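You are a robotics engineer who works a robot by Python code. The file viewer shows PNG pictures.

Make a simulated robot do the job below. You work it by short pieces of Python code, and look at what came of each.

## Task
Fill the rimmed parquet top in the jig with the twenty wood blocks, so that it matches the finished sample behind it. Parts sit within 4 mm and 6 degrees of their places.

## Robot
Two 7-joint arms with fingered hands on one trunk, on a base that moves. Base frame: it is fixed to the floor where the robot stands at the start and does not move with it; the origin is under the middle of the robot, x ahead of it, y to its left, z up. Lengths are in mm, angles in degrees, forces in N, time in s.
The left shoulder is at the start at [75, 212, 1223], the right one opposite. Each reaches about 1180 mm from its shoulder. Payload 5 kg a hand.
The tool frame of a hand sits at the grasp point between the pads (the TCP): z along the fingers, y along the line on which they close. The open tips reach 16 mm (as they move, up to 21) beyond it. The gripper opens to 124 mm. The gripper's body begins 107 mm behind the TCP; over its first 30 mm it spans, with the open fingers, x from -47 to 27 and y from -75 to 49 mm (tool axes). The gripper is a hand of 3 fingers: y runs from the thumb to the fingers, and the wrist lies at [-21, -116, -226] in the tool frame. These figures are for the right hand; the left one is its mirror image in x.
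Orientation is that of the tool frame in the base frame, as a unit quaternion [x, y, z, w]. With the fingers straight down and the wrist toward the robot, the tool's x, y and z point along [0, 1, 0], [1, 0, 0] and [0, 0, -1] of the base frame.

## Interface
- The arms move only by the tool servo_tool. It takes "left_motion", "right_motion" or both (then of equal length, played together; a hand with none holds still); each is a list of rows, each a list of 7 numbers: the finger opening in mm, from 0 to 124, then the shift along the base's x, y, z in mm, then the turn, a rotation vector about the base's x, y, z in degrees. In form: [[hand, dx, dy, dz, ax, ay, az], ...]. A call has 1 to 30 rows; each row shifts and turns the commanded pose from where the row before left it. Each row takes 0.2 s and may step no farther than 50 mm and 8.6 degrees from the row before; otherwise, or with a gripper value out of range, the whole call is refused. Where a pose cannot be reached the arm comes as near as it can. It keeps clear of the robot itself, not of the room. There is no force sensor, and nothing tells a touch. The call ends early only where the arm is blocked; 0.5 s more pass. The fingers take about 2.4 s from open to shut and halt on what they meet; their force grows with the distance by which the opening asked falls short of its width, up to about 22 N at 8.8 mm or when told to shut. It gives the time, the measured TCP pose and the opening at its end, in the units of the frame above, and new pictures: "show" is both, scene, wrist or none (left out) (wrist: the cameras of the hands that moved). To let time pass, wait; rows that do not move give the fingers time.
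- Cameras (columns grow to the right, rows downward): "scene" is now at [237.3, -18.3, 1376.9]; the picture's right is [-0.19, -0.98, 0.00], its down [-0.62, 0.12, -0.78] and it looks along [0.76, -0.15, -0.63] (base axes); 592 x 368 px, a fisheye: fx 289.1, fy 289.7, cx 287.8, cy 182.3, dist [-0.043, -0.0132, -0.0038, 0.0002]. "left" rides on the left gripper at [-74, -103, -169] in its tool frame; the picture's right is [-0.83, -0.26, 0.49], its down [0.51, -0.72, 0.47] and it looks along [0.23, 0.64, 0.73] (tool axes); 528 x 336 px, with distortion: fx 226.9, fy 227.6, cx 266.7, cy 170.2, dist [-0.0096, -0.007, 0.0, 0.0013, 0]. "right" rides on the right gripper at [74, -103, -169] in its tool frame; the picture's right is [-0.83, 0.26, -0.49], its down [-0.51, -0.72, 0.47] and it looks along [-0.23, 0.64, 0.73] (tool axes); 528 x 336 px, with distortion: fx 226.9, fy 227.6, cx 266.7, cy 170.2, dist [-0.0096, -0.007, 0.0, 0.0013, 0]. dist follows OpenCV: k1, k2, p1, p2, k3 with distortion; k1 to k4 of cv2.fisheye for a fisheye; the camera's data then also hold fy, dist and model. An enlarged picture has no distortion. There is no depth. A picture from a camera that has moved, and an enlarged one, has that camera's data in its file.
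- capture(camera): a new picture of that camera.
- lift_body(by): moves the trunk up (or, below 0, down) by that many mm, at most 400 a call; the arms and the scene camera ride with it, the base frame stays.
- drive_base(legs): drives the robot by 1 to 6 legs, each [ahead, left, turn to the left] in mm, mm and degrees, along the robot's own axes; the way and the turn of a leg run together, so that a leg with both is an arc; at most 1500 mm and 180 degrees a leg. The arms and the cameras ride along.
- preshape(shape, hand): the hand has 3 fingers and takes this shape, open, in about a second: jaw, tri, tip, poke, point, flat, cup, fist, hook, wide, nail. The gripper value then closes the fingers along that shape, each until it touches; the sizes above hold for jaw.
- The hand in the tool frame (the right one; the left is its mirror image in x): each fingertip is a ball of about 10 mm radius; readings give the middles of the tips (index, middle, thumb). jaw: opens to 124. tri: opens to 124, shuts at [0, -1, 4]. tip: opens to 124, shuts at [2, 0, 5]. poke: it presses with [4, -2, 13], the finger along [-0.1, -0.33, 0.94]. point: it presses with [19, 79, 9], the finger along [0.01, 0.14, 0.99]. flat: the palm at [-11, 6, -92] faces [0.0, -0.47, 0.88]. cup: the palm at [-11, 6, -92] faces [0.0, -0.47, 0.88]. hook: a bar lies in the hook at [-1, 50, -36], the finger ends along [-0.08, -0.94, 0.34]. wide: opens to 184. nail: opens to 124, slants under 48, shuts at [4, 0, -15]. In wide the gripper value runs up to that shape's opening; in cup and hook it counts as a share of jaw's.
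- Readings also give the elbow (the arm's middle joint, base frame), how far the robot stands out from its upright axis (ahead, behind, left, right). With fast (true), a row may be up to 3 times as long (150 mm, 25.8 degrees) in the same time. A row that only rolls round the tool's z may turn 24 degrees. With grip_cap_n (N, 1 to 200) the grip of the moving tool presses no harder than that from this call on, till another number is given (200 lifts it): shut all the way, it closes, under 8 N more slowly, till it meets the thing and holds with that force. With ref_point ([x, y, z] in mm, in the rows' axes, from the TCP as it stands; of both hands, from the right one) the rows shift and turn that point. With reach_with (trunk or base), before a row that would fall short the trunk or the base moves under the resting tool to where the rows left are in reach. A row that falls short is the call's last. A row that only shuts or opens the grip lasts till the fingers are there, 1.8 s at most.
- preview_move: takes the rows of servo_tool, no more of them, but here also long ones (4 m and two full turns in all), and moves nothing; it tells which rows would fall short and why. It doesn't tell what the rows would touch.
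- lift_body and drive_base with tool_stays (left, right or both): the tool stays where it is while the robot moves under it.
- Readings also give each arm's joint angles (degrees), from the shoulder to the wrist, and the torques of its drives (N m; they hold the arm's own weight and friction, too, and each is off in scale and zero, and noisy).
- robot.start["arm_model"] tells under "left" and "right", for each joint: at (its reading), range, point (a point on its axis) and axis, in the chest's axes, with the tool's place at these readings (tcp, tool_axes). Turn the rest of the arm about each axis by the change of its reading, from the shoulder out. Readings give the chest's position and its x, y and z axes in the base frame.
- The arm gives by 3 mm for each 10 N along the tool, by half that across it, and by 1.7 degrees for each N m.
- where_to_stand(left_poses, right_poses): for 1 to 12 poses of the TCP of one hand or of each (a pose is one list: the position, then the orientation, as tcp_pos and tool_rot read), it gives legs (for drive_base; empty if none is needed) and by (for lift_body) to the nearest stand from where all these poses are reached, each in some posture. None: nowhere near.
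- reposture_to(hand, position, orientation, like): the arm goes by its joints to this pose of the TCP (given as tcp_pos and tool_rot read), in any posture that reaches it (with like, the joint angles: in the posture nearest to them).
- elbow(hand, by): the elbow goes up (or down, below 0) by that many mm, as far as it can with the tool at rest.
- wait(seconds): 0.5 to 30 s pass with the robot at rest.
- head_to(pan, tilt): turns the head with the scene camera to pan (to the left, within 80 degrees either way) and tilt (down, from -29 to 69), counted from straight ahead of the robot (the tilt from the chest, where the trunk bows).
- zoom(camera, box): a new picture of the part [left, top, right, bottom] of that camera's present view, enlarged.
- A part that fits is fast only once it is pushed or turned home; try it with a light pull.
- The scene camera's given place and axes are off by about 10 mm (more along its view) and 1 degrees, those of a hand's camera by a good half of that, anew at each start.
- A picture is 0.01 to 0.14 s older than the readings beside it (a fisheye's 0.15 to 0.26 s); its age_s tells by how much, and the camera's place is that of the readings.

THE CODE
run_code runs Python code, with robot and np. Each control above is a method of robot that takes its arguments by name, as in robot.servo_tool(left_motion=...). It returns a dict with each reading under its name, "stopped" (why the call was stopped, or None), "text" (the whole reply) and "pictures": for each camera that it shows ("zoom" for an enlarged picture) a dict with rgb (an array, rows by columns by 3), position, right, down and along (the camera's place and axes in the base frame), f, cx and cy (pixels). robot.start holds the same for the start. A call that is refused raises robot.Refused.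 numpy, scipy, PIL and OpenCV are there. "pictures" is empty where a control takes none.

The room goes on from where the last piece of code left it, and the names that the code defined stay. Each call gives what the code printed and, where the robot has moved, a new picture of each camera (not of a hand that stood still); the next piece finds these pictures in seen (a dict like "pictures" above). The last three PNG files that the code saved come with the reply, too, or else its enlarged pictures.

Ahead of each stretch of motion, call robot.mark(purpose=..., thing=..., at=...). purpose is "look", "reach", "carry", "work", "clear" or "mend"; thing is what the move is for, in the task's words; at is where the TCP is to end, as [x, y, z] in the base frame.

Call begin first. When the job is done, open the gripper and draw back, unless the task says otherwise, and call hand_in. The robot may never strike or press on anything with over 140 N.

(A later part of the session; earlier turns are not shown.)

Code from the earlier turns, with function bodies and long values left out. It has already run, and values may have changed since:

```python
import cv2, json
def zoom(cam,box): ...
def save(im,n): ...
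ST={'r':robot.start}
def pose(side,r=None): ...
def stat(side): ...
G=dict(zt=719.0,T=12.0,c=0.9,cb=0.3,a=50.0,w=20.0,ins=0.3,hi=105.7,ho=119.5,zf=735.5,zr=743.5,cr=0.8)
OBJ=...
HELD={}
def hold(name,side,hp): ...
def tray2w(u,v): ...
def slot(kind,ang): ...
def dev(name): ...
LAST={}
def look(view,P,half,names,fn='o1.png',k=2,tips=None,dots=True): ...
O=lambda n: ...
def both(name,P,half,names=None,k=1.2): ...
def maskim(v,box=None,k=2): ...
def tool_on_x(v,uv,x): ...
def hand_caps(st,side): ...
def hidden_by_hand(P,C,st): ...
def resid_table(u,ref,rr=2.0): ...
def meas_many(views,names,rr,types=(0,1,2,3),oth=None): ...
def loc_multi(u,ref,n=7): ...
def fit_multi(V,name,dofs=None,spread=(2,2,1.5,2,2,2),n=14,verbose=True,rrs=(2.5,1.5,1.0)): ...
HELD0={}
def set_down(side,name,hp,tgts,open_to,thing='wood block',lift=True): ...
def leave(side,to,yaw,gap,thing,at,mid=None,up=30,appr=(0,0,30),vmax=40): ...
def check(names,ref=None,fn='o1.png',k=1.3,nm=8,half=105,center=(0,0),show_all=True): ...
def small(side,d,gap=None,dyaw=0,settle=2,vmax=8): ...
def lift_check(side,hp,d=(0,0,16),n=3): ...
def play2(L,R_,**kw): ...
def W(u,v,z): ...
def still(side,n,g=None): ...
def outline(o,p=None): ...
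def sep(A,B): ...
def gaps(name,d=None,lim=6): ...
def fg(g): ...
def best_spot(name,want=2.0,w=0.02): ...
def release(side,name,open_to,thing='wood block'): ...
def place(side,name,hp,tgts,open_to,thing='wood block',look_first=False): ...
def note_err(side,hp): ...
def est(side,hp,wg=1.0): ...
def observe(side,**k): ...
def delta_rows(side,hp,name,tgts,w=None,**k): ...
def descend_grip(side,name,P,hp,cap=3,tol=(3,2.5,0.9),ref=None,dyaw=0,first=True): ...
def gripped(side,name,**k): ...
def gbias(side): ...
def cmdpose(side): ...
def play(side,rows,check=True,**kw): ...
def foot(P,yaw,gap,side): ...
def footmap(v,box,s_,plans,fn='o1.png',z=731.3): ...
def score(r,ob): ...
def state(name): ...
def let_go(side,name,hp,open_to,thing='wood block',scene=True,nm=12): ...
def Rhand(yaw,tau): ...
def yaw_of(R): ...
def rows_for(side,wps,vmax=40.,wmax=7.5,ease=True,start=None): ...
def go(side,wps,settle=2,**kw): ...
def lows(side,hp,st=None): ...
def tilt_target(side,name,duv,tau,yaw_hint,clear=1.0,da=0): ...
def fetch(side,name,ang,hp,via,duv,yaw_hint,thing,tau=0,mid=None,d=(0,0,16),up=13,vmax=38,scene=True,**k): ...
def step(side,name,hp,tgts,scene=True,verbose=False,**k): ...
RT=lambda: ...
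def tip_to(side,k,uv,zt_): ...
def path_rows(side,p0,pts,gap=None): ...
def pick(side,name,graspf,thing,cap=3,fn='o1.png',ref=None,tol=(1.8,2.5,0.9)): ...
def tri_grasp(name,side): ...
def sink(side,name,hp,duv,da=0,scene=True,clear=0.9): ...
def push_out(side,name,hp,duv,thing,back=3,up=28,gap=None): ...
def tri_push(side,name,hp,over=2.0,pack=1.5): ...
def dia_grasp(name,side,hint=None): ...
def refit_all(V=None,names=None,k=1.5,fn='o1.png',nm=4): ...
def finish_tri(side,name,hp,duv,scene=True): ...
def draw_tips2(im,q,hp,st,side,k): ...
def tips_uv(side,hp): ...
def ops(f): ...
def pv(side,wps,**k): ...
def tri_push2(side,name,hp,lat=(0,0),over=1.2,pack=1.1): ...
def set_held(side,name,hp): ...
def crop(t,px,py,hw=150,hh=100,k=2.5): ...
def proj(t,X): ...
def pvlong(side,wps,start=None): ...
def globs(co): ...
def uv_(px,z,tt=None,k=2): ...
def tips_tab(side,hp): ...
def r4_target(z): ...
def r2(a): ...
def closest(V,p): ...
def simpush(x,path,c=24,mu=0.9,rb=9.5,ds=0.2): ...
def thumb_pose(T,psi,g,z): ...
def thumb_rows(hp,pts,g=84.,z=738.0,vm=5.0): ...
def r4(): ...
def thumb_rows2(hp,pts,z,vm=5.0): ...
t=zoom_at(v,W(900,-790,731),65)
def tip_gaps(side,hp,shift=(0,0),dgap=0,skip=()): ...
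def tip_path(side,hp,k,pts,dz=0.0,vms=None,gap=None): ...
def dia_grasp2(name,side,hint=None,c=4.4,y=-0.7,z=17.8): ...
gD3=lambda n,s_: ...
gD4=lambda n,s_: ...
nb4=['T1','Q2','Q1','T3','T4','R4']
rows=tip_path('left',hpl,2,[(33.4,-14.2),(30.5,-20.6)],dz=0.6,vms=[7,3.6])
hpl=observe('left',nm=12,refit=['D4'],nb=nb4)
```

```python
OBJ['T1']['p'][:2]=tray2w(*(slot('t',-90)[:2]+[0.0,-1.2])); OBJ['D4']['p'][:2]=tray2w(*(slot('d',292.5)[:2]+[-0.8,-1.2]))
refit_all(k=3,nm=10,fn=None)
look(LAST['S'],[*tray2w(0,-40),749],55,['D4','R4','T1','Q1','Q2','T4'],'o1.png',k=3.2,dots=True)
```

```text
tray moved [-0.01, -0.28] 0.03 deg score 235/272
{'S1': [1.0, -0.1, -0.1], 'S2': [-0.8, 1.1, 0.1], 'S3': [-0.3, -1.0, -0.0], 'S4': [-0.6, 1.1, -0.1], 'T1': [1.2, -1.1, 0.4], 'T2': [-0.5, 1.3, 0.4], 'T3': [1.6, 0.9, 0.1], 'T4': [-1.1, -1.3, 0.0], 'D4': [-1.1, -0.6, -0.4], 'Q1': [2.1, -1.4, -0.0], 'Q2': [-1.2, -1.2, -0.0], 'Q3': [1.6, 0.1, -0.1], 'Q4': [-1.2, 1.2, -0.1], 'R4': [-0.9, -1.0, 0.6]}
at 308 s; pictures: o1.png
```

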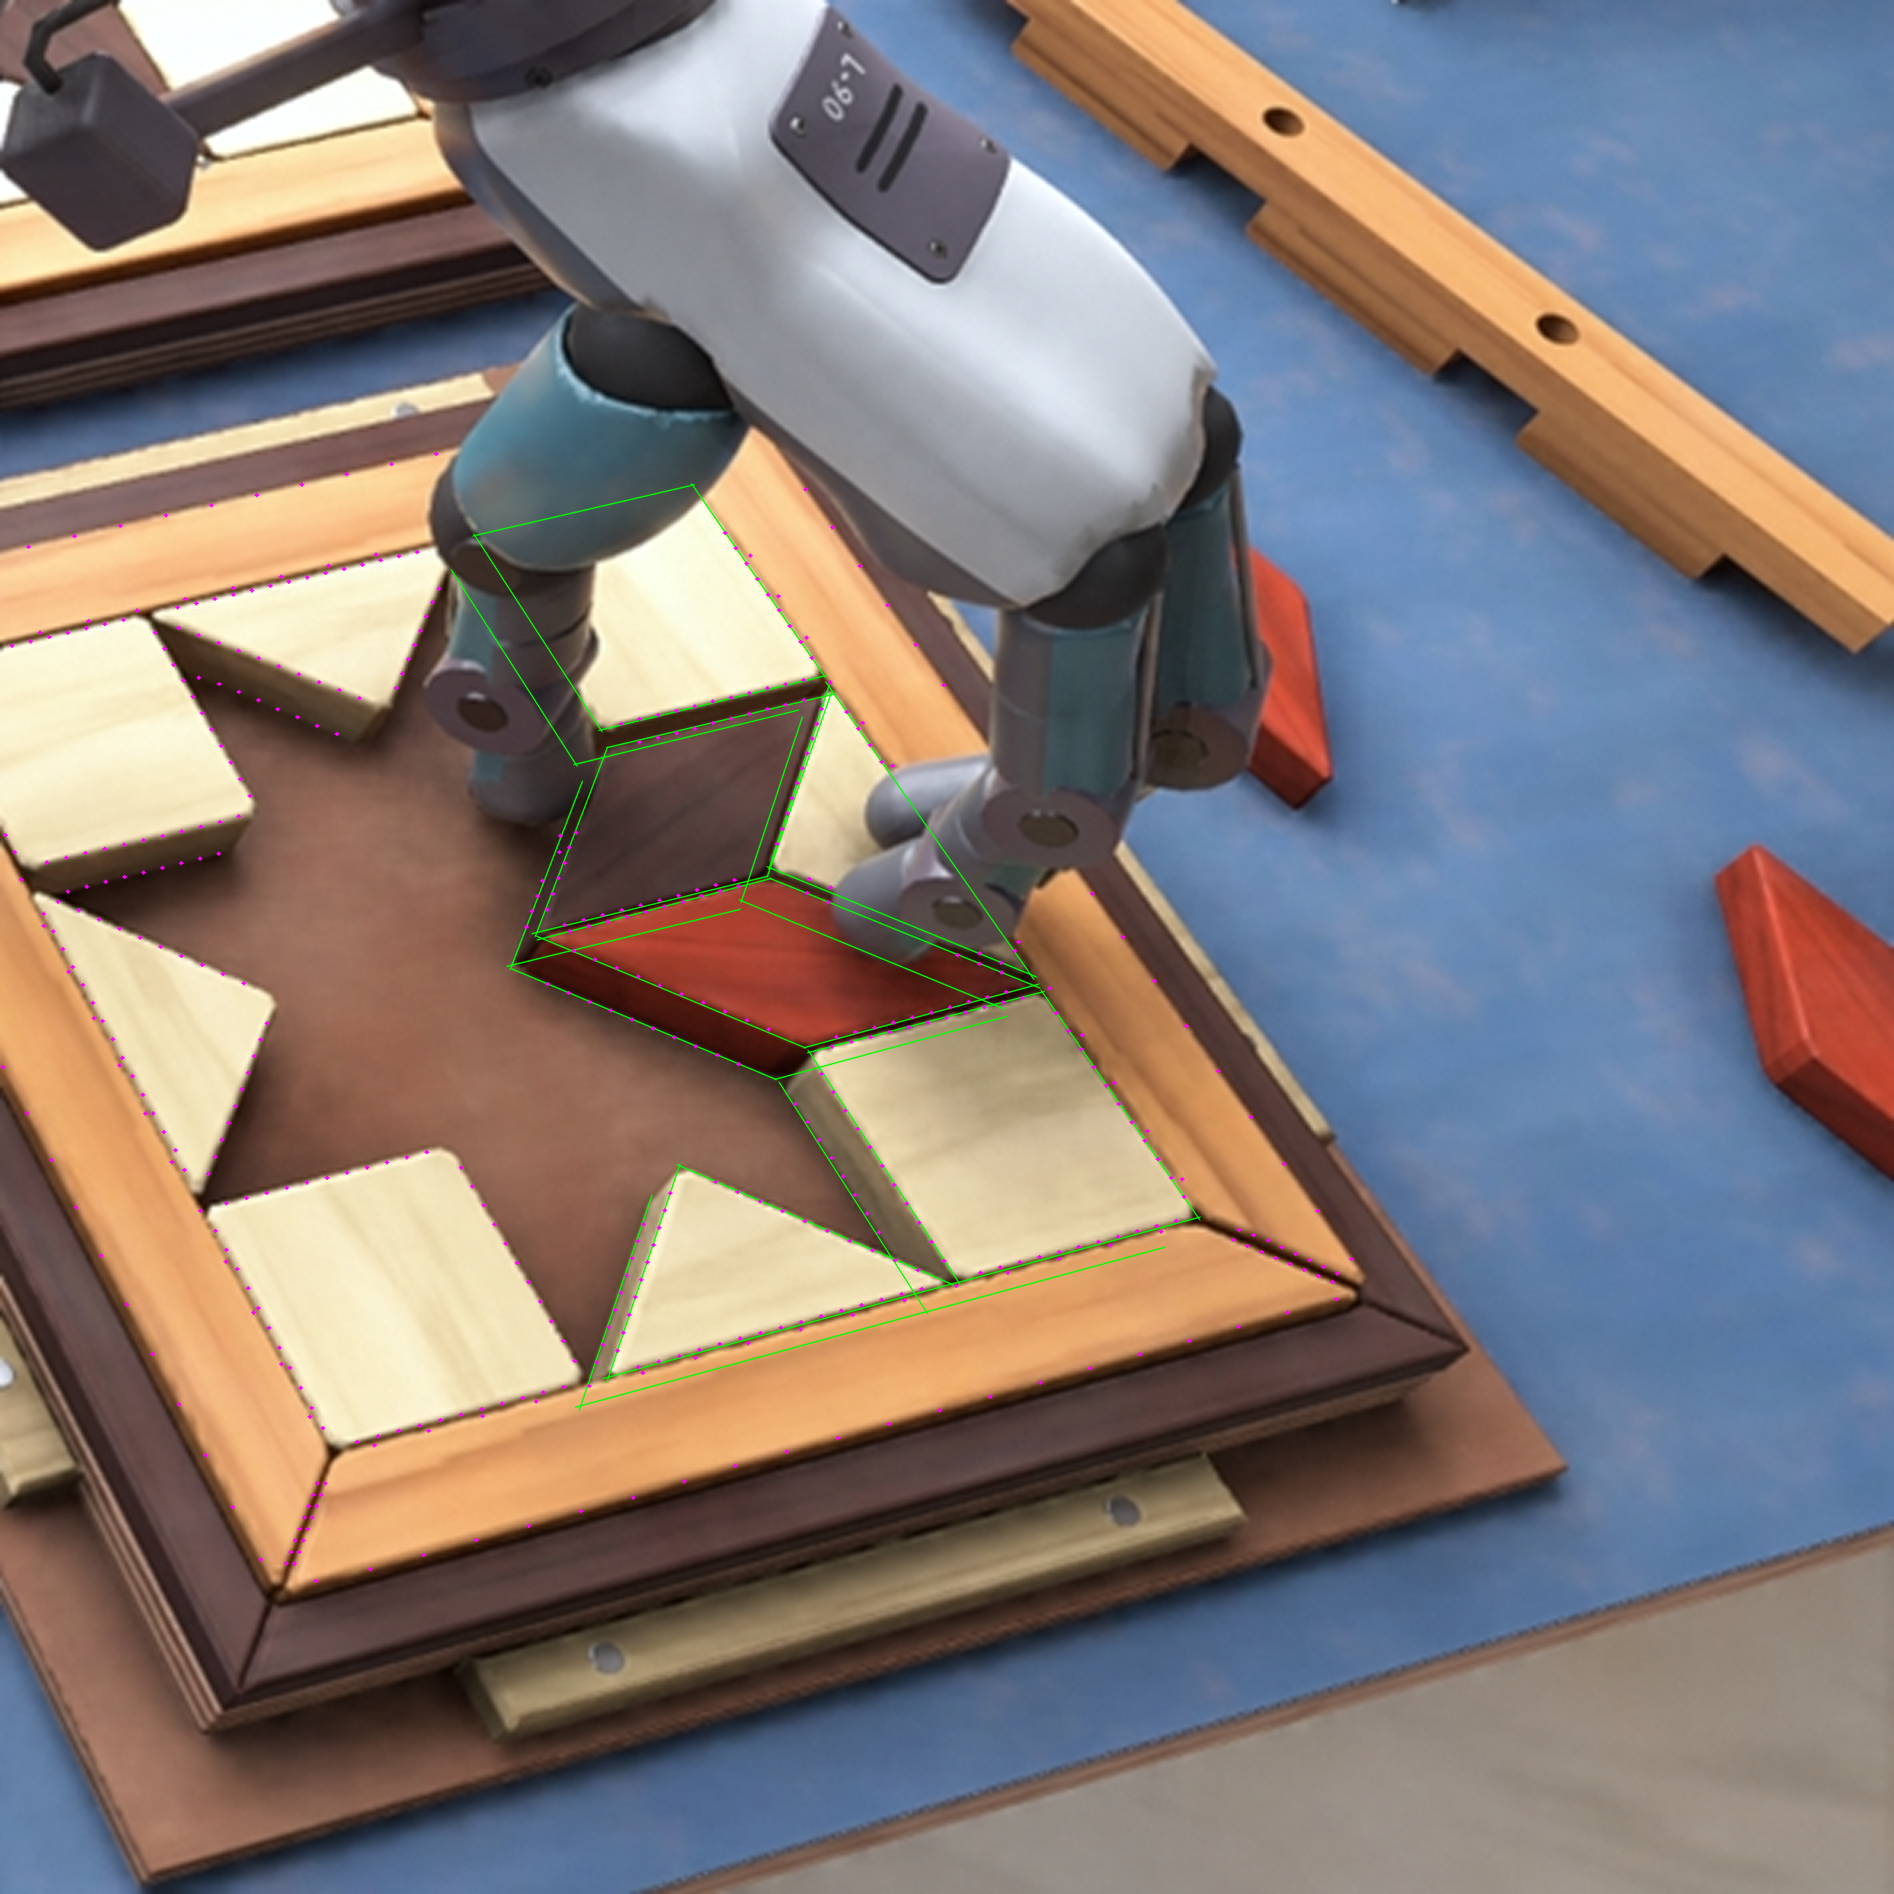

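```python
rows=tip_path('left',hpl,2,[(29,-9.5),(15,8),(0,15),(-17,6),(-31.8,-12.0),(-30.2,-19.2)],dz=0.0,vms=[11,23,17,20,12,3.7])
robot.mark(purpose='work',thing='red diamond block: push it home',at=(hpl[0]+np.array(rows)[:,1:4].sum(0)).tolist())
play('left',rows+still('left',2))
OBJ['R4']['p'][:2]=tray2w(*(slot('d',247.5)[:2]+[-0.4,-2.0]))
hpl=observe('left',nm=12,refit=['R4'],nb=['T1','Q2','Q1','T3','T4','D4','Q4'])
print(fg(gaps('R4')),tips_uv('left',hpl).round(1),lows('left',hpl),tip_gaps('left',hpl))
both('R4',[*tray2w(-10,-35),748],55,names=['R4','D4'])
```

```text
moved [-60.9 -12.9  -0.4] asked [-61.3 -11.9   0. ] off cmd [ 1.  -0.2 -1.2]
 view 204 left ex [-0.0, -0.2, 0.1, -0.0, 1.2, 0.9] ref 79/94 {'R4': '5/8', 'T1': '4/4', 'Q2': '16/24', 'Q1': '19/23', 'T4': '40/45', 'D4': '28/37', 'Q4': '49/55'}
 view 205 scene ex [0.0, 0.0, 0.0, -0.4, 0.3, 0.7] ref 83/90 {'R4': '19/20', 'T1': '13/16', 'Q2': '32/38', 'Q1': '6/8', 'T3': '4/6', 'T4': '40/44', 'D4': '0/1', 'Q4': '41/44'}
 hand [ 598.7 -505.7  762.5] yaw -124.97 tilt [-0.12, -0.17] true-cmd [ 1.6  1.  -0.4]
  nb {'T1': [1.8, -1.5, -0.5], 'Q2': [-1.1, -1.2, 0.3], 'Q1': [1.6, -1.9, -0.1], 'T3': [1.7, 0.8, 0.3], 'T4': [-1.3, -1.3, 0.1], 'D4': [-0.2, 0.3, -0.7], 'Q4': [-1.2, 1.2, -0.1]}
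  R4 [635.8, -501.2, 76.2] sd [0.27, 0.42, 0.33] dev [1.14, -3.22, -2.38] 
{'S3': 1.7, 'T1': 0.1, 'D4': -1.6, 'Q2': 1.4} [[-81.6 -58.3  27. ]
 [-64.2 -74.3  26.5]
 [-31.7 -22.   14. ]] [ 1.4 15.1] [{'S2': np.float64(-5.1), 'Q2': np.float64(-5.6)}, {'S3': np.float64(2.5), 'Q2': np.float64(1.9)}, {'R4': np.float64(-0.1)}]
at 310 s; pictures: scene, left, o1.png
```

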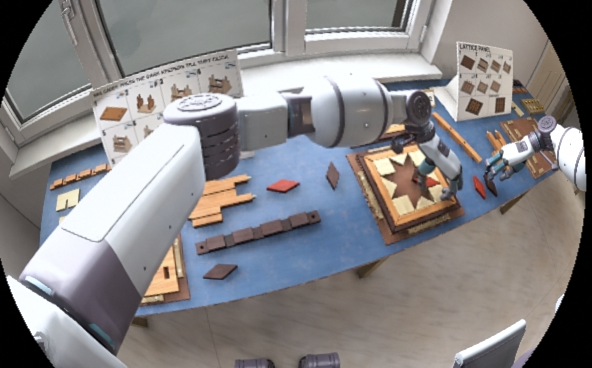

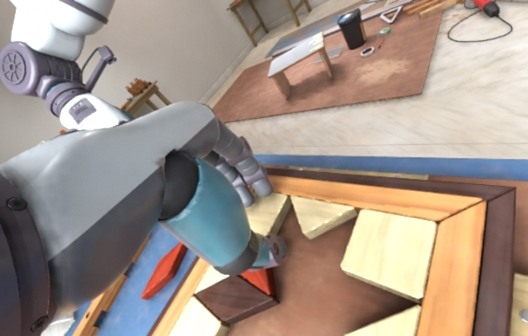

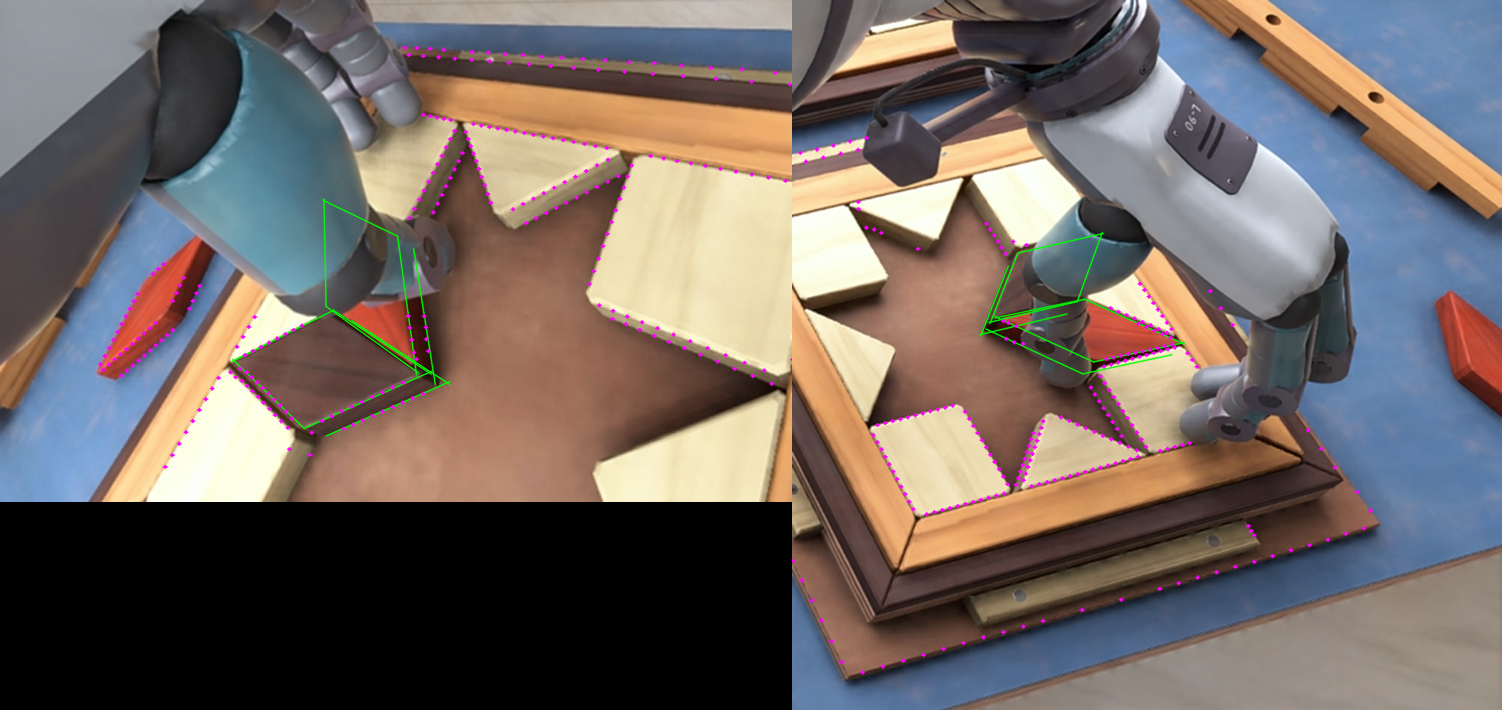

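```python
b=RT()@np.array([-1.5,2.5,0])
st=cmdpose('left'); st=(st[0]+b+[0,0,18],st[1]); park=np.array([560,420,870.])
w=[(st[0]+[-3,12,25],-123,41,-10),(W(560,-250,850),-105,41,0),(park,-70,41,0)]
r=pv('left',w,start=st,vmax=48); print(r); assert 'every row' in r[1]
robot.mark(purpose='clear',thing='dark diamond block',at=park.tolist())
play('left',[[41.,float(b[0]),float(b[1]),3,0,0,0],[41.,0,0,15,0,0,0]])
go('left',w,start=cmdpose('left'),vmax=48); stat('left')
refit_all(k=3,nm=10,fn=None)
look(LAST['S'],[*tray2w(0,-30),749],60,['D4','R4','T1','Q1','Q2','T4'],'o1.png',k=2.4,dots=False)
```

```text
(23, 'every row is in reach')
   moved [-1.9  3.1 16.9] asked [-2.   2.2 18. ] off cmd [ 1.1  0.7 -2.3]
   moved [-37.3 922.6  91.4] asked [-35.6 923.7  89.5] off cmd [-0.6 -0.3 -0.5]
left p [559.  418.8 869.9] yaw -70.19 z [-0.002, 0.002, -1.0] gap 41.6 jaw tips [[-8.4, 30.3, 4.7], [15.2, 28.7, 4.9], [0.0, -32.2, 4.7]] q [106.0, 97.7, -94.9, 112.5, 121.0, -56.0, -70.9] elb [123.7, 615.2, 1223.1] t 315.9
tray moved [0.05, -0.09] -0.05 deg score 315/356
{'S1': [1.0, 0.2, 0.0], 'S2': [-0.8, 1.2, 0.3], 'S3': [0.1, -0.9, -0.1], 'S4': [-0.8, 1.2, -0.1], 'T1': [2.6, -1.3, -0.1], 'T2': [-0.6, 1.4, 0.2], 'T3': [1.5, 1.0, -0.0], 'T4': [-1.2, -1.4, 0.3], 'D4': [1.0, -0.7, -0.7], 'Q1': [1.5, -1.6, -0.1], 'Q2': [-0.9, -1.1, 0.2], 'Q3': [1.5, 0.1, -0.1], 'Q4': [-1.3, 1.2, -0.1], 'R4': [0.5, -3.7, -2.0]}
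at 316 s; pictures: scene, left, o1.png
```

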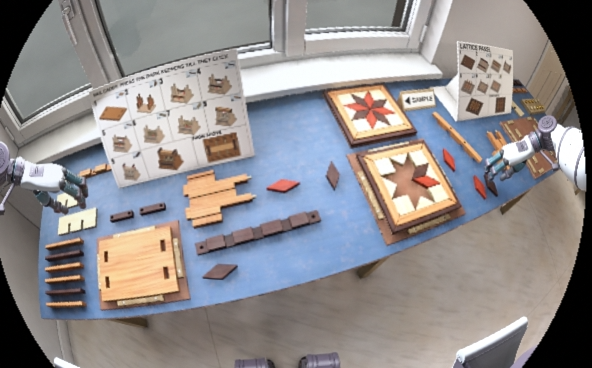

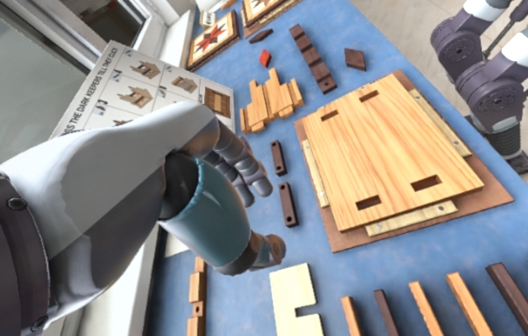

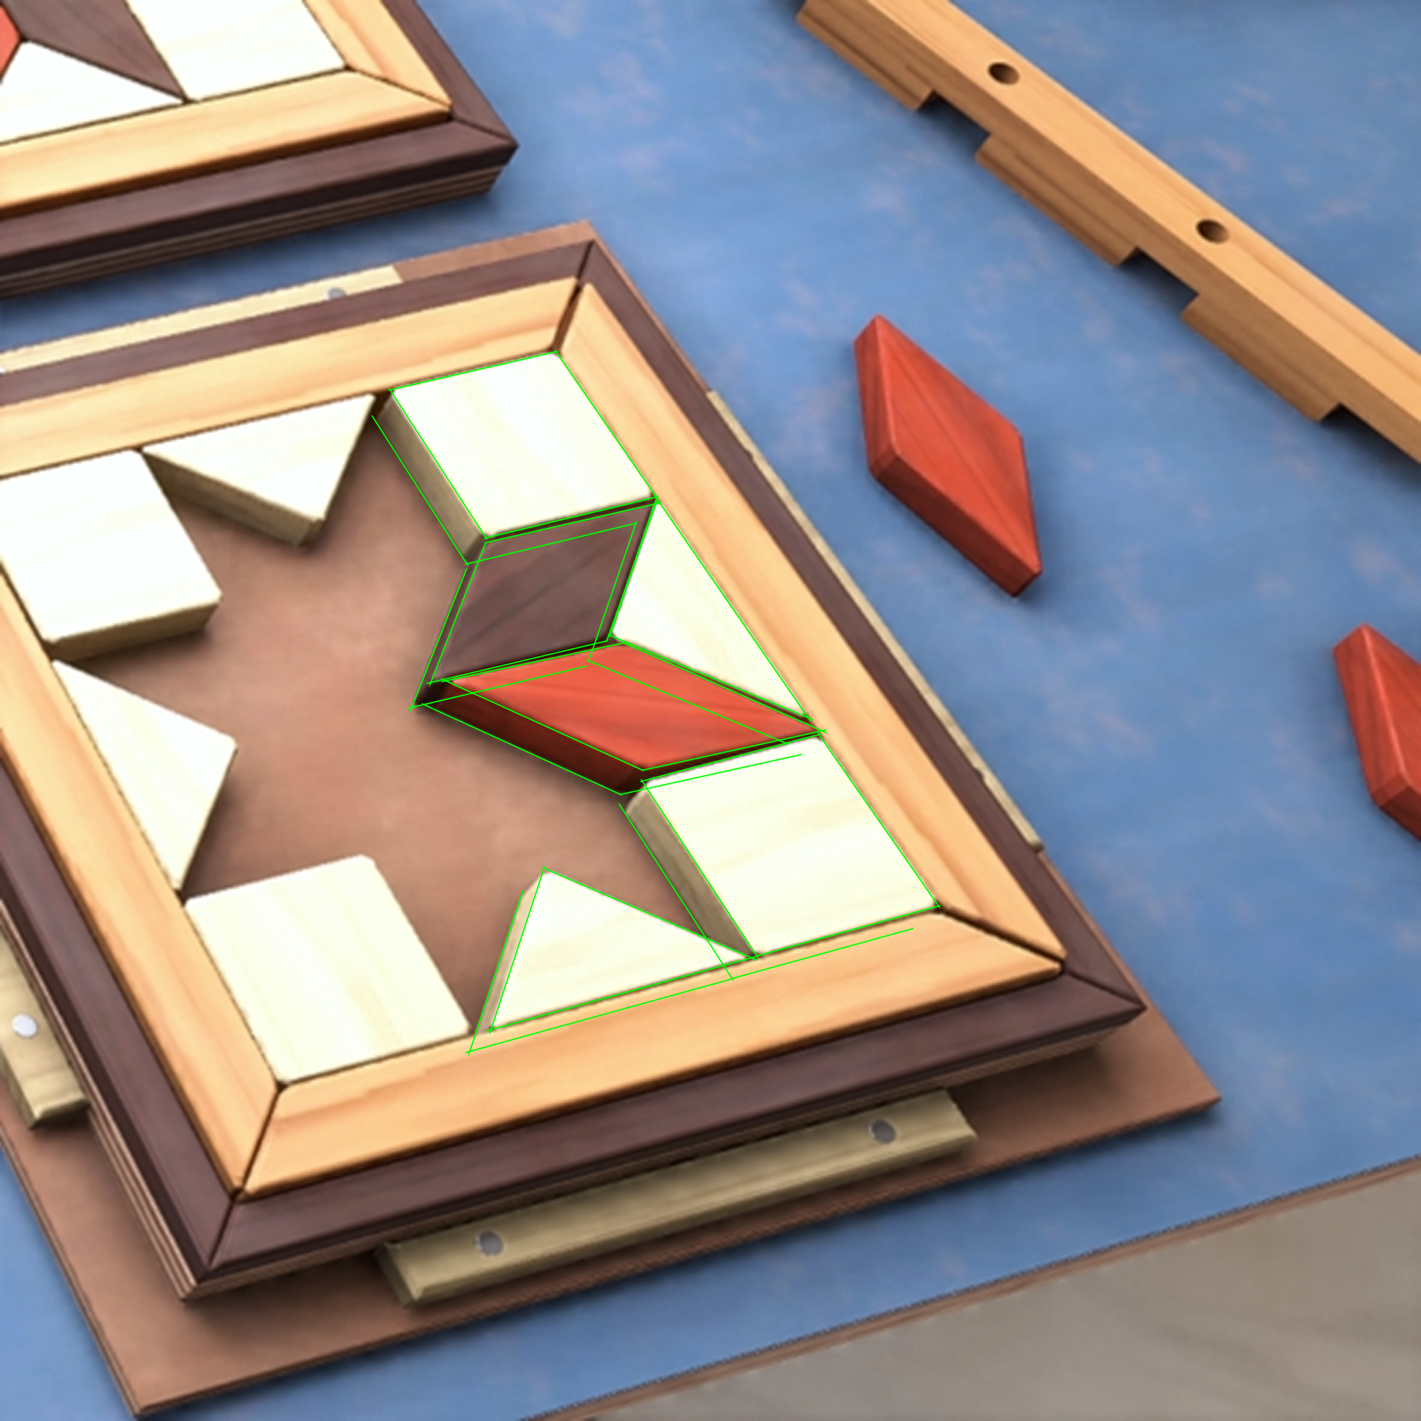

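```python
hp=observe('right',refit=['D3','R3'],scene=True,nm=12)
P,yw=gD3('D3','right'); print(P,yw,hp[0]-P,est('right',hp,2.0)-P)
for c_,r_ in foot(P,yw,40,'right'): print({n:round(closest(np.array(outline(OBJ[n]))[:,:2],c_)[0]-r_,1) for n in('D3','R3')})
both('D3',[*OBJ['D3']['p'][:2]+[0,25],731],70,names=['D3','R3'])
```

```text
view 207 right ex [0.1, 0.0, 0.1, -0.3, -0.1, -0.9] ref 25/32 {'D3': '40/48', 'R3': '22/33'}
 view 208 scene ex [0.1, 0.0, 0.0, -0.3, -0.3, 0.3] ref 122/127 {'D3': '19/26', 'R3': '53/59'}
 hand [ 620.7 -776.3  768. ] yaw 81.34 tilt [0.002, 0.006] true-cmd [ 3.8  1.7 -1.6]
  nb {}
  D3 [614.8, -773.7, 14.8] sd [0.38, 0.3, 0.16]  
  R3 [613.0, -716.6, 6.3] sd [0.32, 0.26, 0.27]  
[ 619.7 -775.7  737.1] 82.25867097749574 [ 1.  -0.6 30.9] [ 0.7 -1.1 30.3]
{'D3': np.float64(2.2), 'R3': np.float64(1.6)}
{'D3': np.float64(2.2), 'R3': np.float64(14.5)}
{'D3': np.float64(4.5), 'R3': np.float64(61.2)}
at 316 s; pictures: o1.png
```

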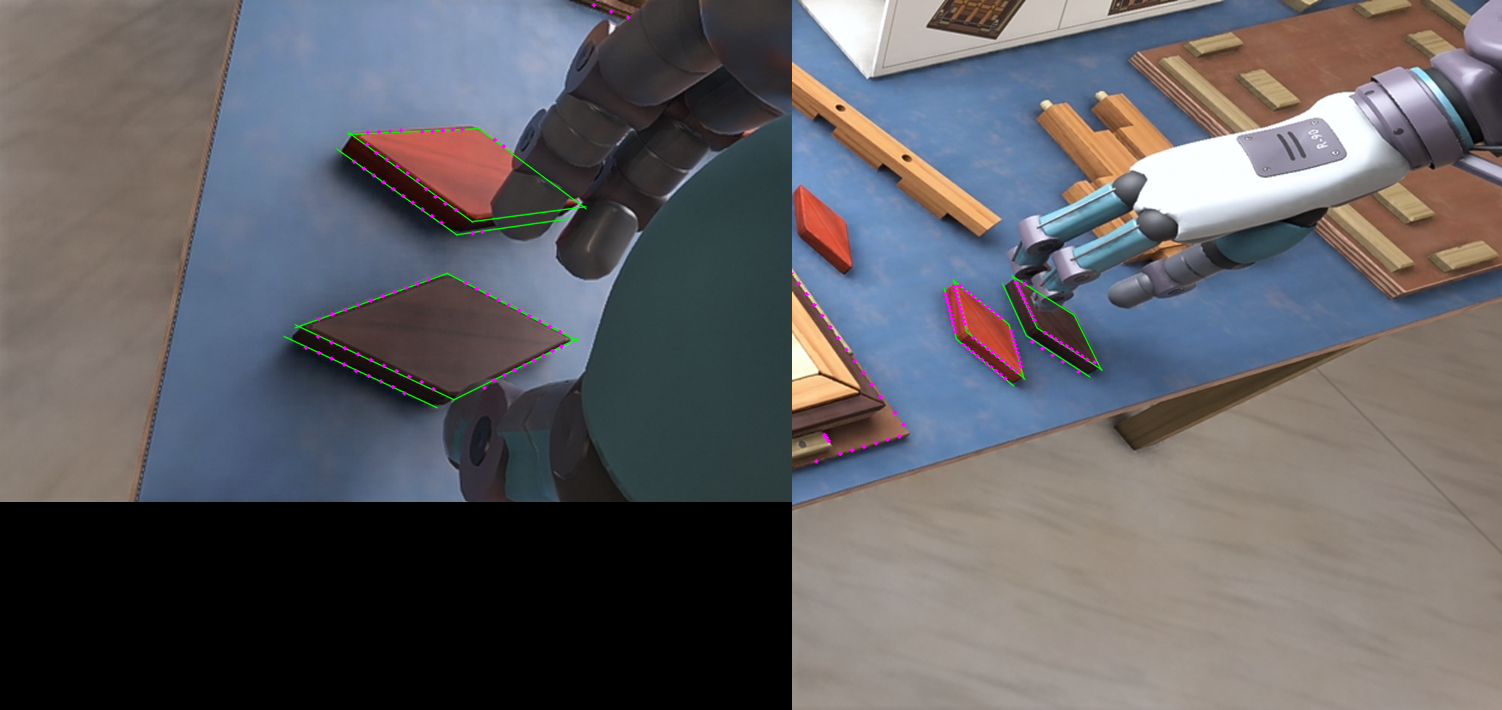

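```python
robot.mark(purpose='reach',thing='dark diamond block',at=P.tolist())
small('right',P+[0,0,13]-hp[0],dyaw=yw-yaw_of(hp[1]),vmax=9)
hp=observe('right',ref=['D3','R3'],scene=False,verbose=False); e=(hp[0]-P)@hp[1]; print('err tool',e)
d=P-hp[0]
if np.abs(e[:2]).max()>1.0: rows=[[40.,float(d[0]),float(d[1]),-3.,0,0,0],[40.,0,0,float(d[2]+3)/2,0,0,0],[40.,0,0,float(d[2]+3)/2,0,0,0]]
else: rows=[[40.,*map(float,d/2),0,0,0]]*2
play('right',rows+still('right',2))
hp=observe('right',refit=['D3','R3'],scene=True,verbose=True); print('err tool',(hp[0]-gD3('D3','right')[0])@hp[1],ST['r']['right_fingertips'])
both('D3',[*OBJ['D3']['p'][:2]+[0,25],731],60,names=['D3','R3'])
```

```text
moved [ -2.1  -0.2 -17.4] asked [ -1.    0.6 -17.9] off cmd [ 3.   0.5 -0.4]
err tool [  0.5   1.  -12.1]
   moved [  0.4  -0.4 -13.2] asked [  0.4  -0.9 -12.1] off cmd [ 3.   1.  -1.5]
 view 210 right ex [-0.1, 0.0, -0.1, -0.7, -0.5, -0.9] ref 24/28 {'D3': '31/37', 'R3': '26/29'}
 view 211 scene ex [0.0, 0.0, 0.1, -0.2, -0.1, 0.3] ref 125/129 {'D3': '29/31', 'R3': '56/60'}
 hand [ 618.8 -778.2  737.1] yaw 81.94 tilt [0.002, 0.003] true-cmd [ 2.5  0.2 -2.6]
  nb {}
  D3 [615.6, -774.7, 14.6] sd [0.35, 0.34, 0.23]  
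  R3 [613.5, -717.1, 7.0] sd [0.3, 0.27, 0.24]  
err tool [ 1.5 -1.7  0.1] [[9.5, 30.2, 4.1], [-15.2, 29.2, 5.3], [-0.2, -31.6, 4.1]]
at 318 s; pictures: scene, right, o1.png
```

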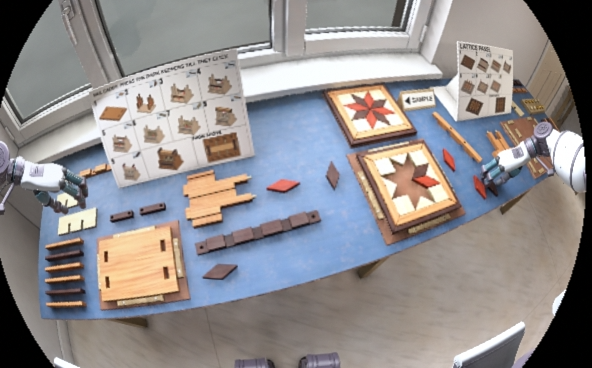

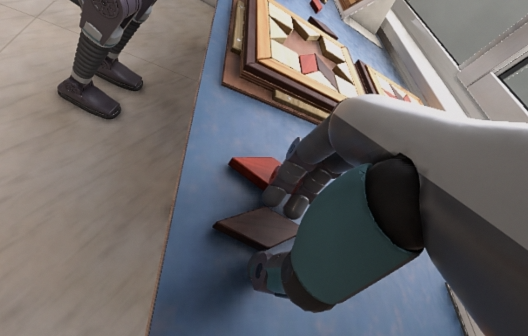

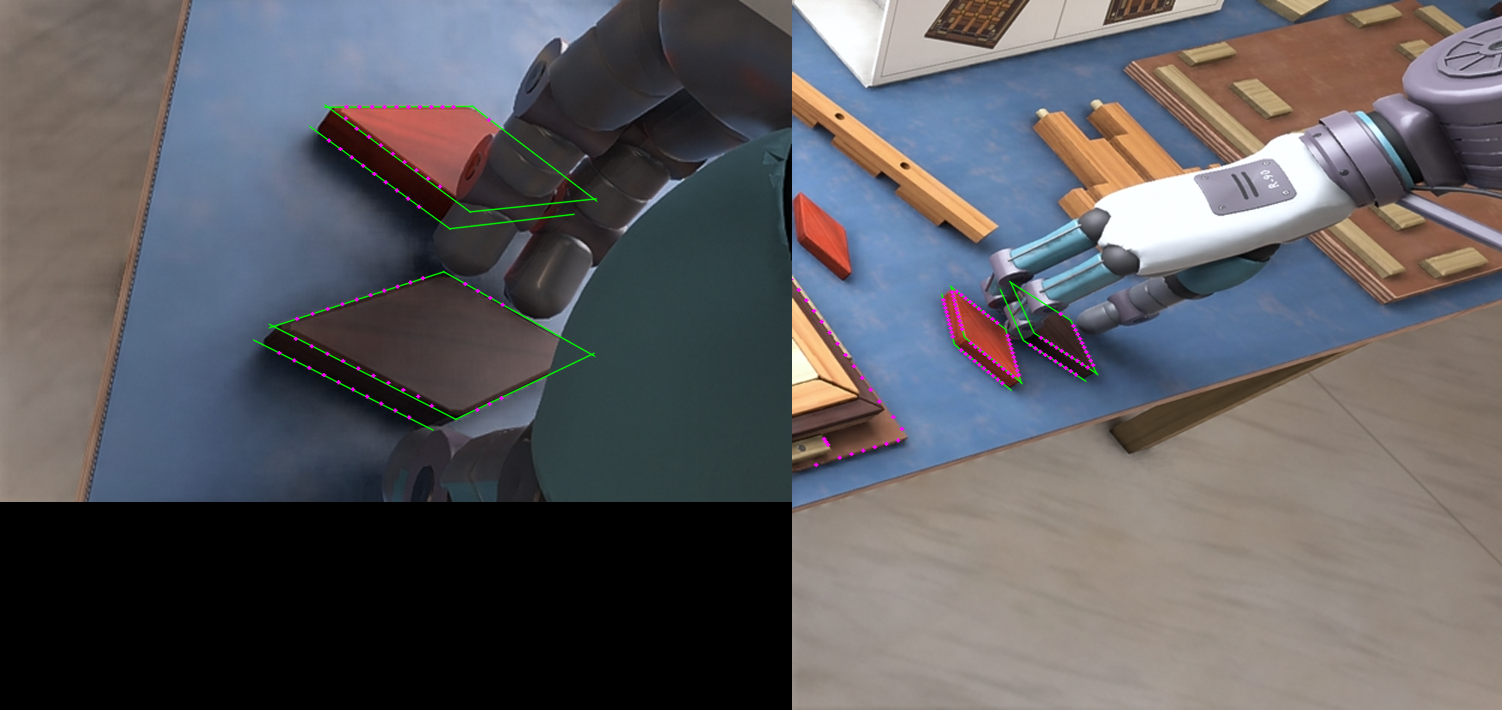

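```python
d=hp[1]@np.array([-1.6,1.4,0])
play('right',[[36.,*map(float,d),0,0,0],[0.,0,0,0,0,0,0],[0.,0,0,0,0,0,0]],grip_cap_n=3); stat('right')
OBJ['D3']['p'][:2]-=hp[1][:2,1]*1.5
hp=observe('right',refit=['D3'],ref=['R3'],scene=True,nm=12)
hold('D3','right',hp); HELD0['D3']=HELD['right']; print(HELD['right'][1],OBJ['D3']['p'][2]-yaw_of(hp[1]))
both('D3',[*OBJ['D3']['p'][:2]+[0,15],731],55,names=['D3','R3'])
```

```text
moved [2.9 0.2 0.2] asked [1.8 1.2 0. ] off cmd [ 4.2  0.1 -1.3]
right p [ 622.3 -777.1  738.3] yaw 82.09 z [0.002, 0.004, -1.0] gap 28.4 jaw tips [[8.5, 25.2, 4.2], [-16.3, 22.7, 4.5], [-0.1, -25.0, 3.0]] q [107.2, 79.6, -112.0, 66.4, 142.1, -70.3, -115.9] elb [271.2, -754.6, 1189.2] t 319.3
 view 212 right ex [0.0, -0.1, -0.0, 1.0, -0.3, 1.2] ref 27/29 {'D3': '23/36'}
 view 213 scene ex [-0.0, 0.0, 0.1, 0.1, 0.0, 0.0] ref 57/60 {'D3': '30/32'}
 hand [ 623.6 -777.4  739.6] yaw 82.04 tilt [0.004, 0.004] true-cmd [ 5.5 -0.2  0. ]
  nb {}
  D3 [614.1, -774.4, 10.0] sd [0.26, 0.2, 0.28]  
[ 9.9  1.6 20.3] -72.02406453900731
at 319 s; pictures: scene, right, o1.png
```

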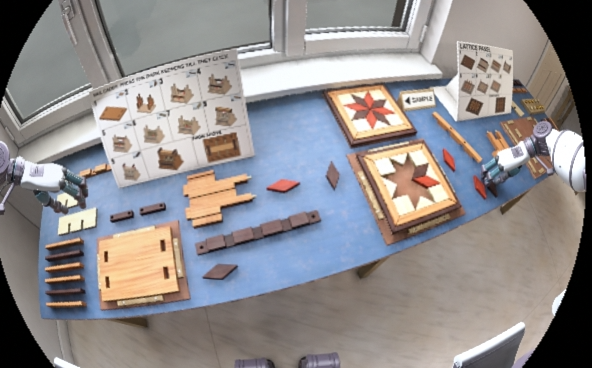

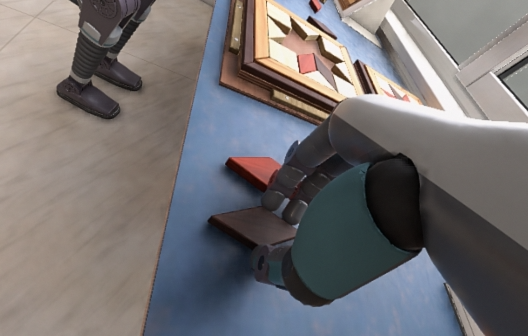

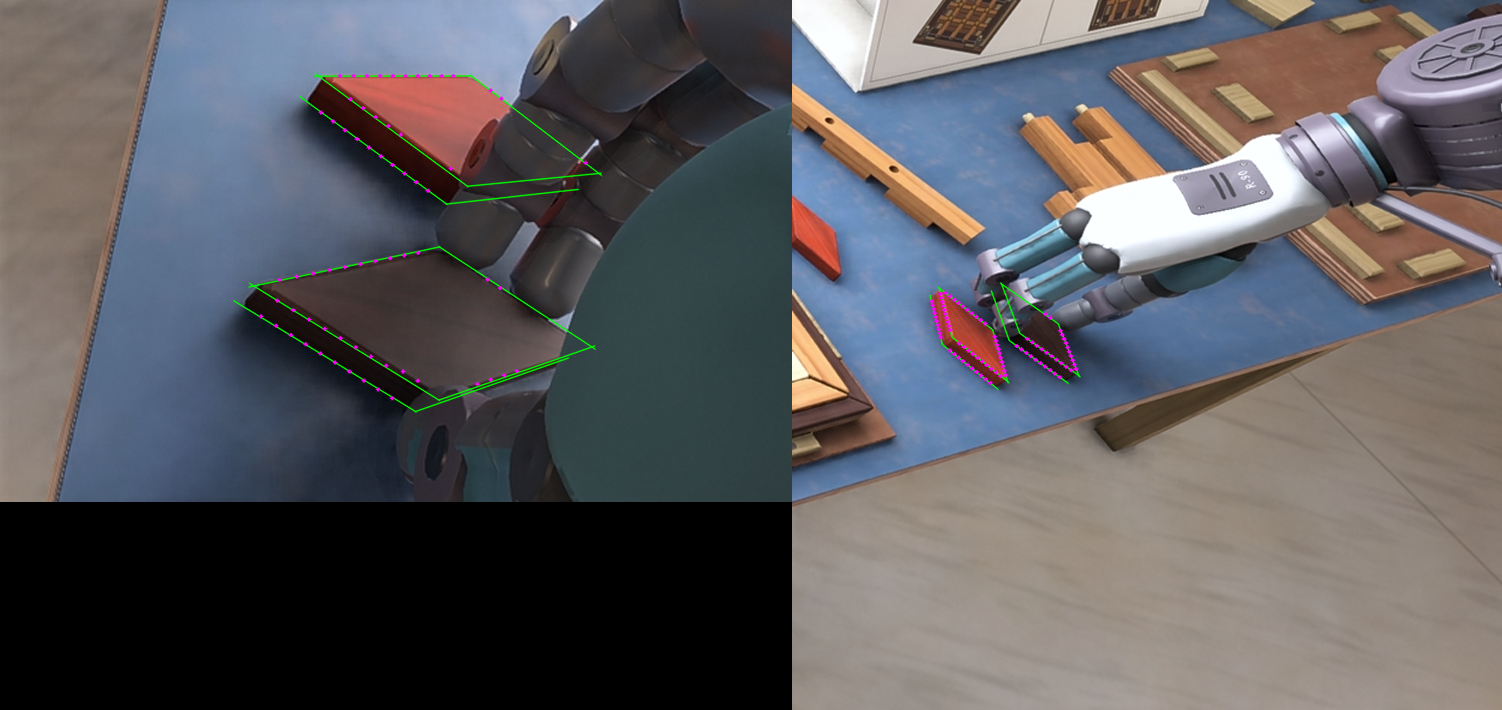

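```python
HELD.pop('right'); OBJ['D3']['p'][3:]=0; OBJ['D3']['on']='table'
hp=observe('right',refit=['D3','R3'],scene=True,nm=8)
t_=hp[1].T@(np.r_[OBJ['D3']['p'][:2],G['zt']]-hp[0]); print(t_,OBJ['D3']['p'][2]-yaw_of(hp[1]))
print((np.c_[np.array(outline(OBJ['D3']))[:,:2],[731]*4]-hp[0])@hp[1])
v=LAST['V'][0]; t=zoom('right',[225,190,315,290]); save(cv2.resize(np.clip(t['rgb']*1.9,0,255).astype(np.uint8),None,fx=1.6,fy=1.6,interpolation=cv2.INTER_CUBIC),'o1.png')
```

```text
view 214 right ex [0.3, -0.0, -0.0, -0.0, 0.3, 0.1] ref 24/31 {'D3': '28/37', 'R3': '25/34'}
 view 215 scene ex [0.0, 0.0, 0.0, -0.3, -0.3, 0.3] ref 122/127 {'D3': '26/30', 'R3': '51/58'}
 hand [ 622.4 -776.1  738.8] yaw 82.06 tilt [0.003, 0.008] true-cmd [ 4.3  1.1 -0.8]
  nb {}
  D3 [614.3, -774.1, 9.2] sd [0.35, 0.34, 0.24]  
  R3 [612.5, -716.4, 6.5] sd [0.31, 0.27, 0.26]  
[ 8.4  0.8 19.4] -72.85386586889713
Traceback (most recent call last):
  File "code187", line 4, in <module>
    print((np.c_[np.array(outline(OBJ['D3']))[:,:2],[731]*4]-hp[0])@hp[1])
           ~~~~~^^^^^^^^^^^^^^^^^^^^^^^^^^^^^^^^^^^^^^^^^^^^
ValueError: all the input array dimensions except for the concatenation axis must match exactly, but along dimension 0, the array at index 0 has size 8 and the array at index 1 has size 4
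at 319 s; pictures: 1939_zoom.png, 1940_zoom.png, 1941_zoom.png
```

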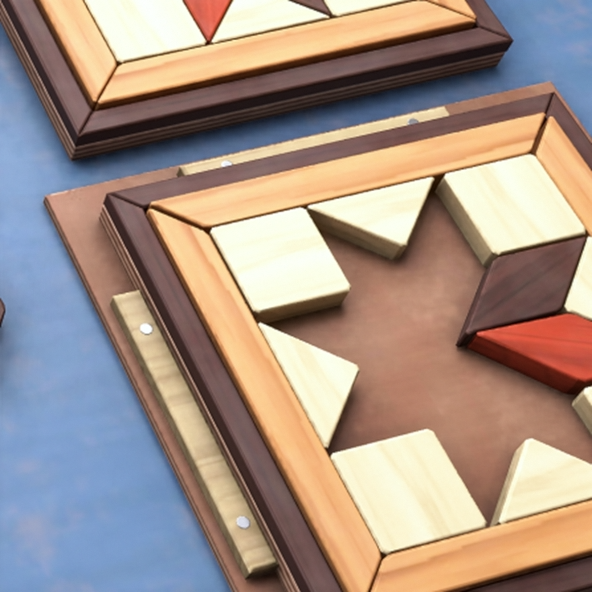

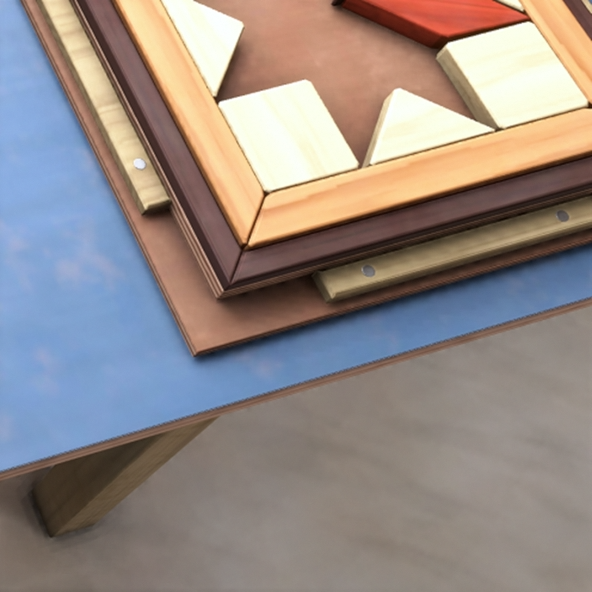

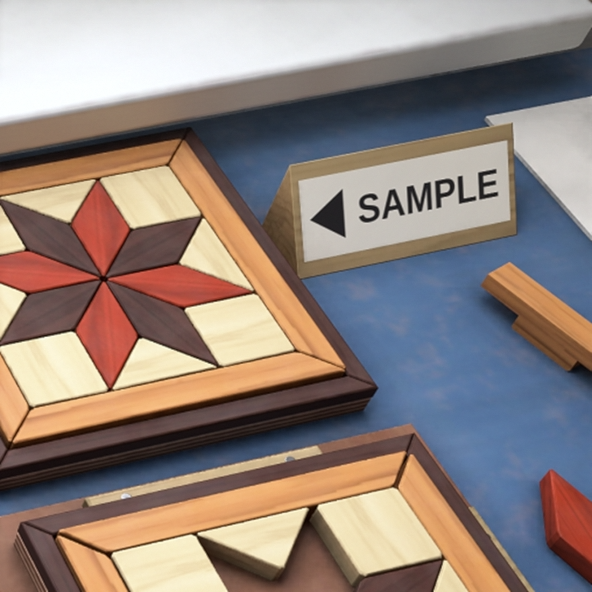

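```python
d=hp[1]@np.array([3.2,0.3,1.0]); robot.mark(purpose='mend',thing='dark diamond block: grip it off its corner',at=(hp[0]+d).tolist())
play('right',[[36.5,0,0,0,0,0,0],[36.5,*map(float,d),0,0,-2.5]]+still('right',2,36.5))
hp=observe('right',refit=['D3','R3'],scene=True,nm=8)
t_=hp[1].T@(np.r_[OBJ['D3']['p'][:2],G['zt']]-hp[0]); print(t_,OBJ['D3']['p'][2]-yaw_of(hp[1]))
assert 2.5<t_[0]<6.8 and 16.5<t_[2]<19
play('right',still('right',2,0.),grip_cap_n=3); stat('right')
hp=observe('right',refit=['D3','R3'],scene=True,nm=10)
hold('D3','right',hp); HELD0['D3']=HELD['right']; print(HELD['right'][1],OBJ['D3']['p'][2]-yaw_of(hp[1]))
both('D3',[*OBJ['D3']['p'][:2]+[0,15],731],55,names=['D3','R3'])
```

```text
moved [-3.6  1.3  1.2] asked [-3.1  0.7 -1. ] off cmd [3.7 0.6 0.9]
 view 216 right ex [-0.2, -0.0, -0.2, 0.6, -0.7, -0.7] ref 28/32 {'D3': '8/28', 'R3': '1/4'}
 view 217 scene ex [-0.0, 0.0, 0.0, -0.5, 0.4, 0.5] ref 127/132 {'D3': '20/28', 'R3': '57/60'}
 hand [ 619.7 -777.3  738.7] yaw 79.69 tilt [0.003, 0.001] true-cmd [ 4.7 -0.8  0. ]
  nb {}
  D3 [615.7, -773.8, 7.3] sd [0.42, 0.37, 0.33]  
  R3 [613.2, -717.0, 6.9] sd [0.38, 0.3, 0.31]  
[ 4.5  2.7 19.3] -72.41342546470209
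Traceback (most recent call last):
  File "code188", line 5, in <module>
    assert 2.5<t_[0]<6.8 and 16.5<t_[2]<19
           ^^^^^^^^^^^^^^^^^^^^^^^^^^^^^^^
AssertionError
at 321 s; pictures: scene, right, 1951_zoom.png, 1952_zoom.png, 1953_zoom.png
```

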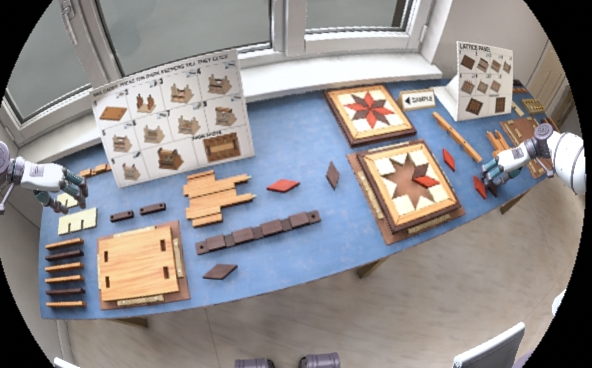

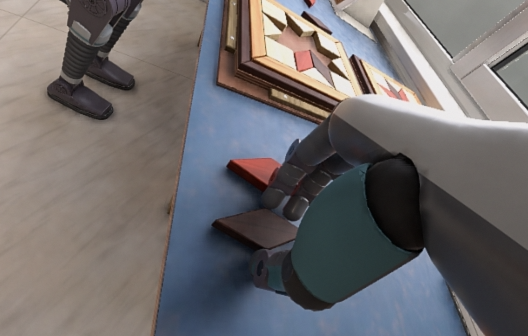

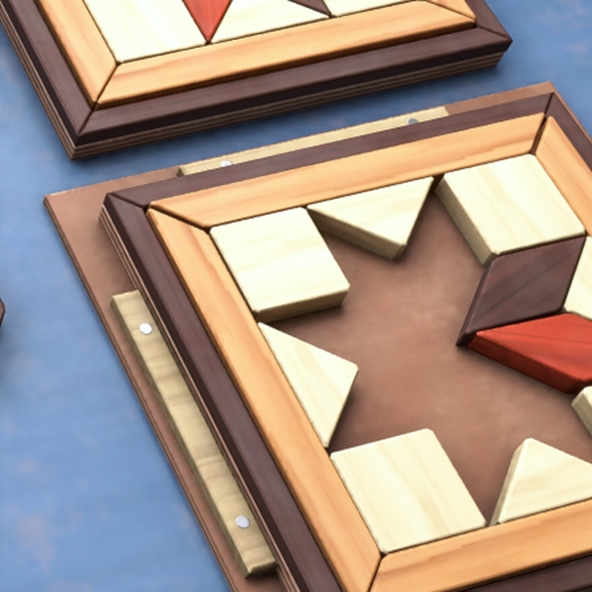

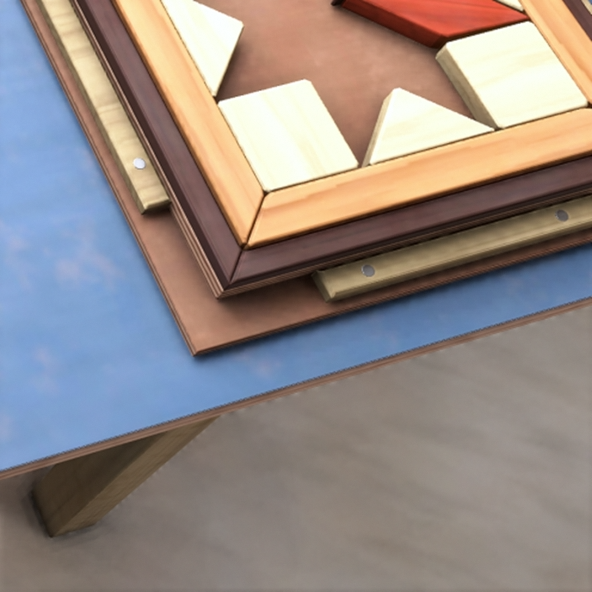

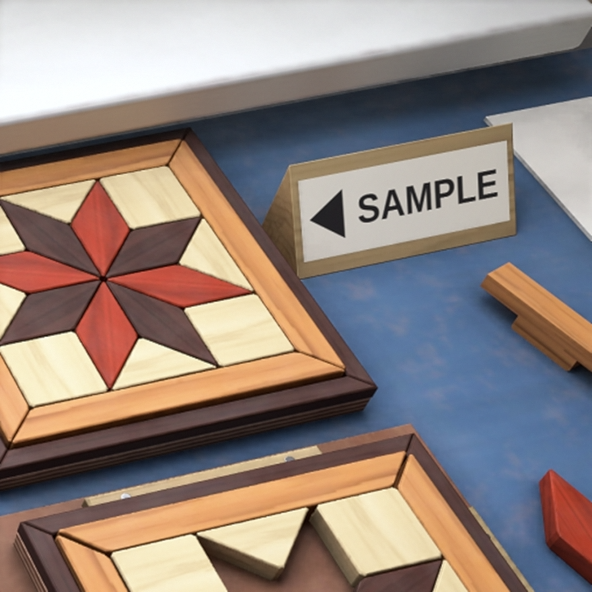

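```python
hp=observe('right',refit=['D3','R3'],scene=True,nm=20)
t_=hp[1].T@(np.r_[OBJ['D3']['p'][:2],G['zt']]-hp[0]); print(t_,OBJ['D3']['p'][2]-yaw_of(hp[1]),pose('right')[0],ST['r']['right_fingertips'])
both('D3',[*OBJ['D3']['p'][:2]+[0,15],731],55,names=['D3','R3'])
```

```text
view 218 right ex [-0.2, -0.0, -0.1, 1.4, -0.3, -1.2] ref 28/31 {'D3': '9/26', 'R3': '1/3'}
 view 219 scene ex [-0.0, 0.0, 0.0, -0.3, 0.5, 0.4] ref 127/132 {'D3': '28/32', 'R3': '57/60'}
 hand [ 620.3 -776.6  738.1] yaw 79.82 tilt [0.003, 0.001] true-cmd [ 5.3 -0.2 -0.5]
  nb {}
  D3 [613.3, -775.1, 7.9] sd [0.39, 0.36, 0.3]  
  R3 [613.2, -717.0, 6.9] sd [0.38, 0.29, 0.31]  
[ 7.2  0.2 18.8] -71.89630050247061 [ 618.7 -775.8  739.5] [[8.7, 27.8, 4.2], [-15.9, 28.4, 5.3], [-0.9, -29.6, 3.9]]
at 321 s; pictures: o1.png
```

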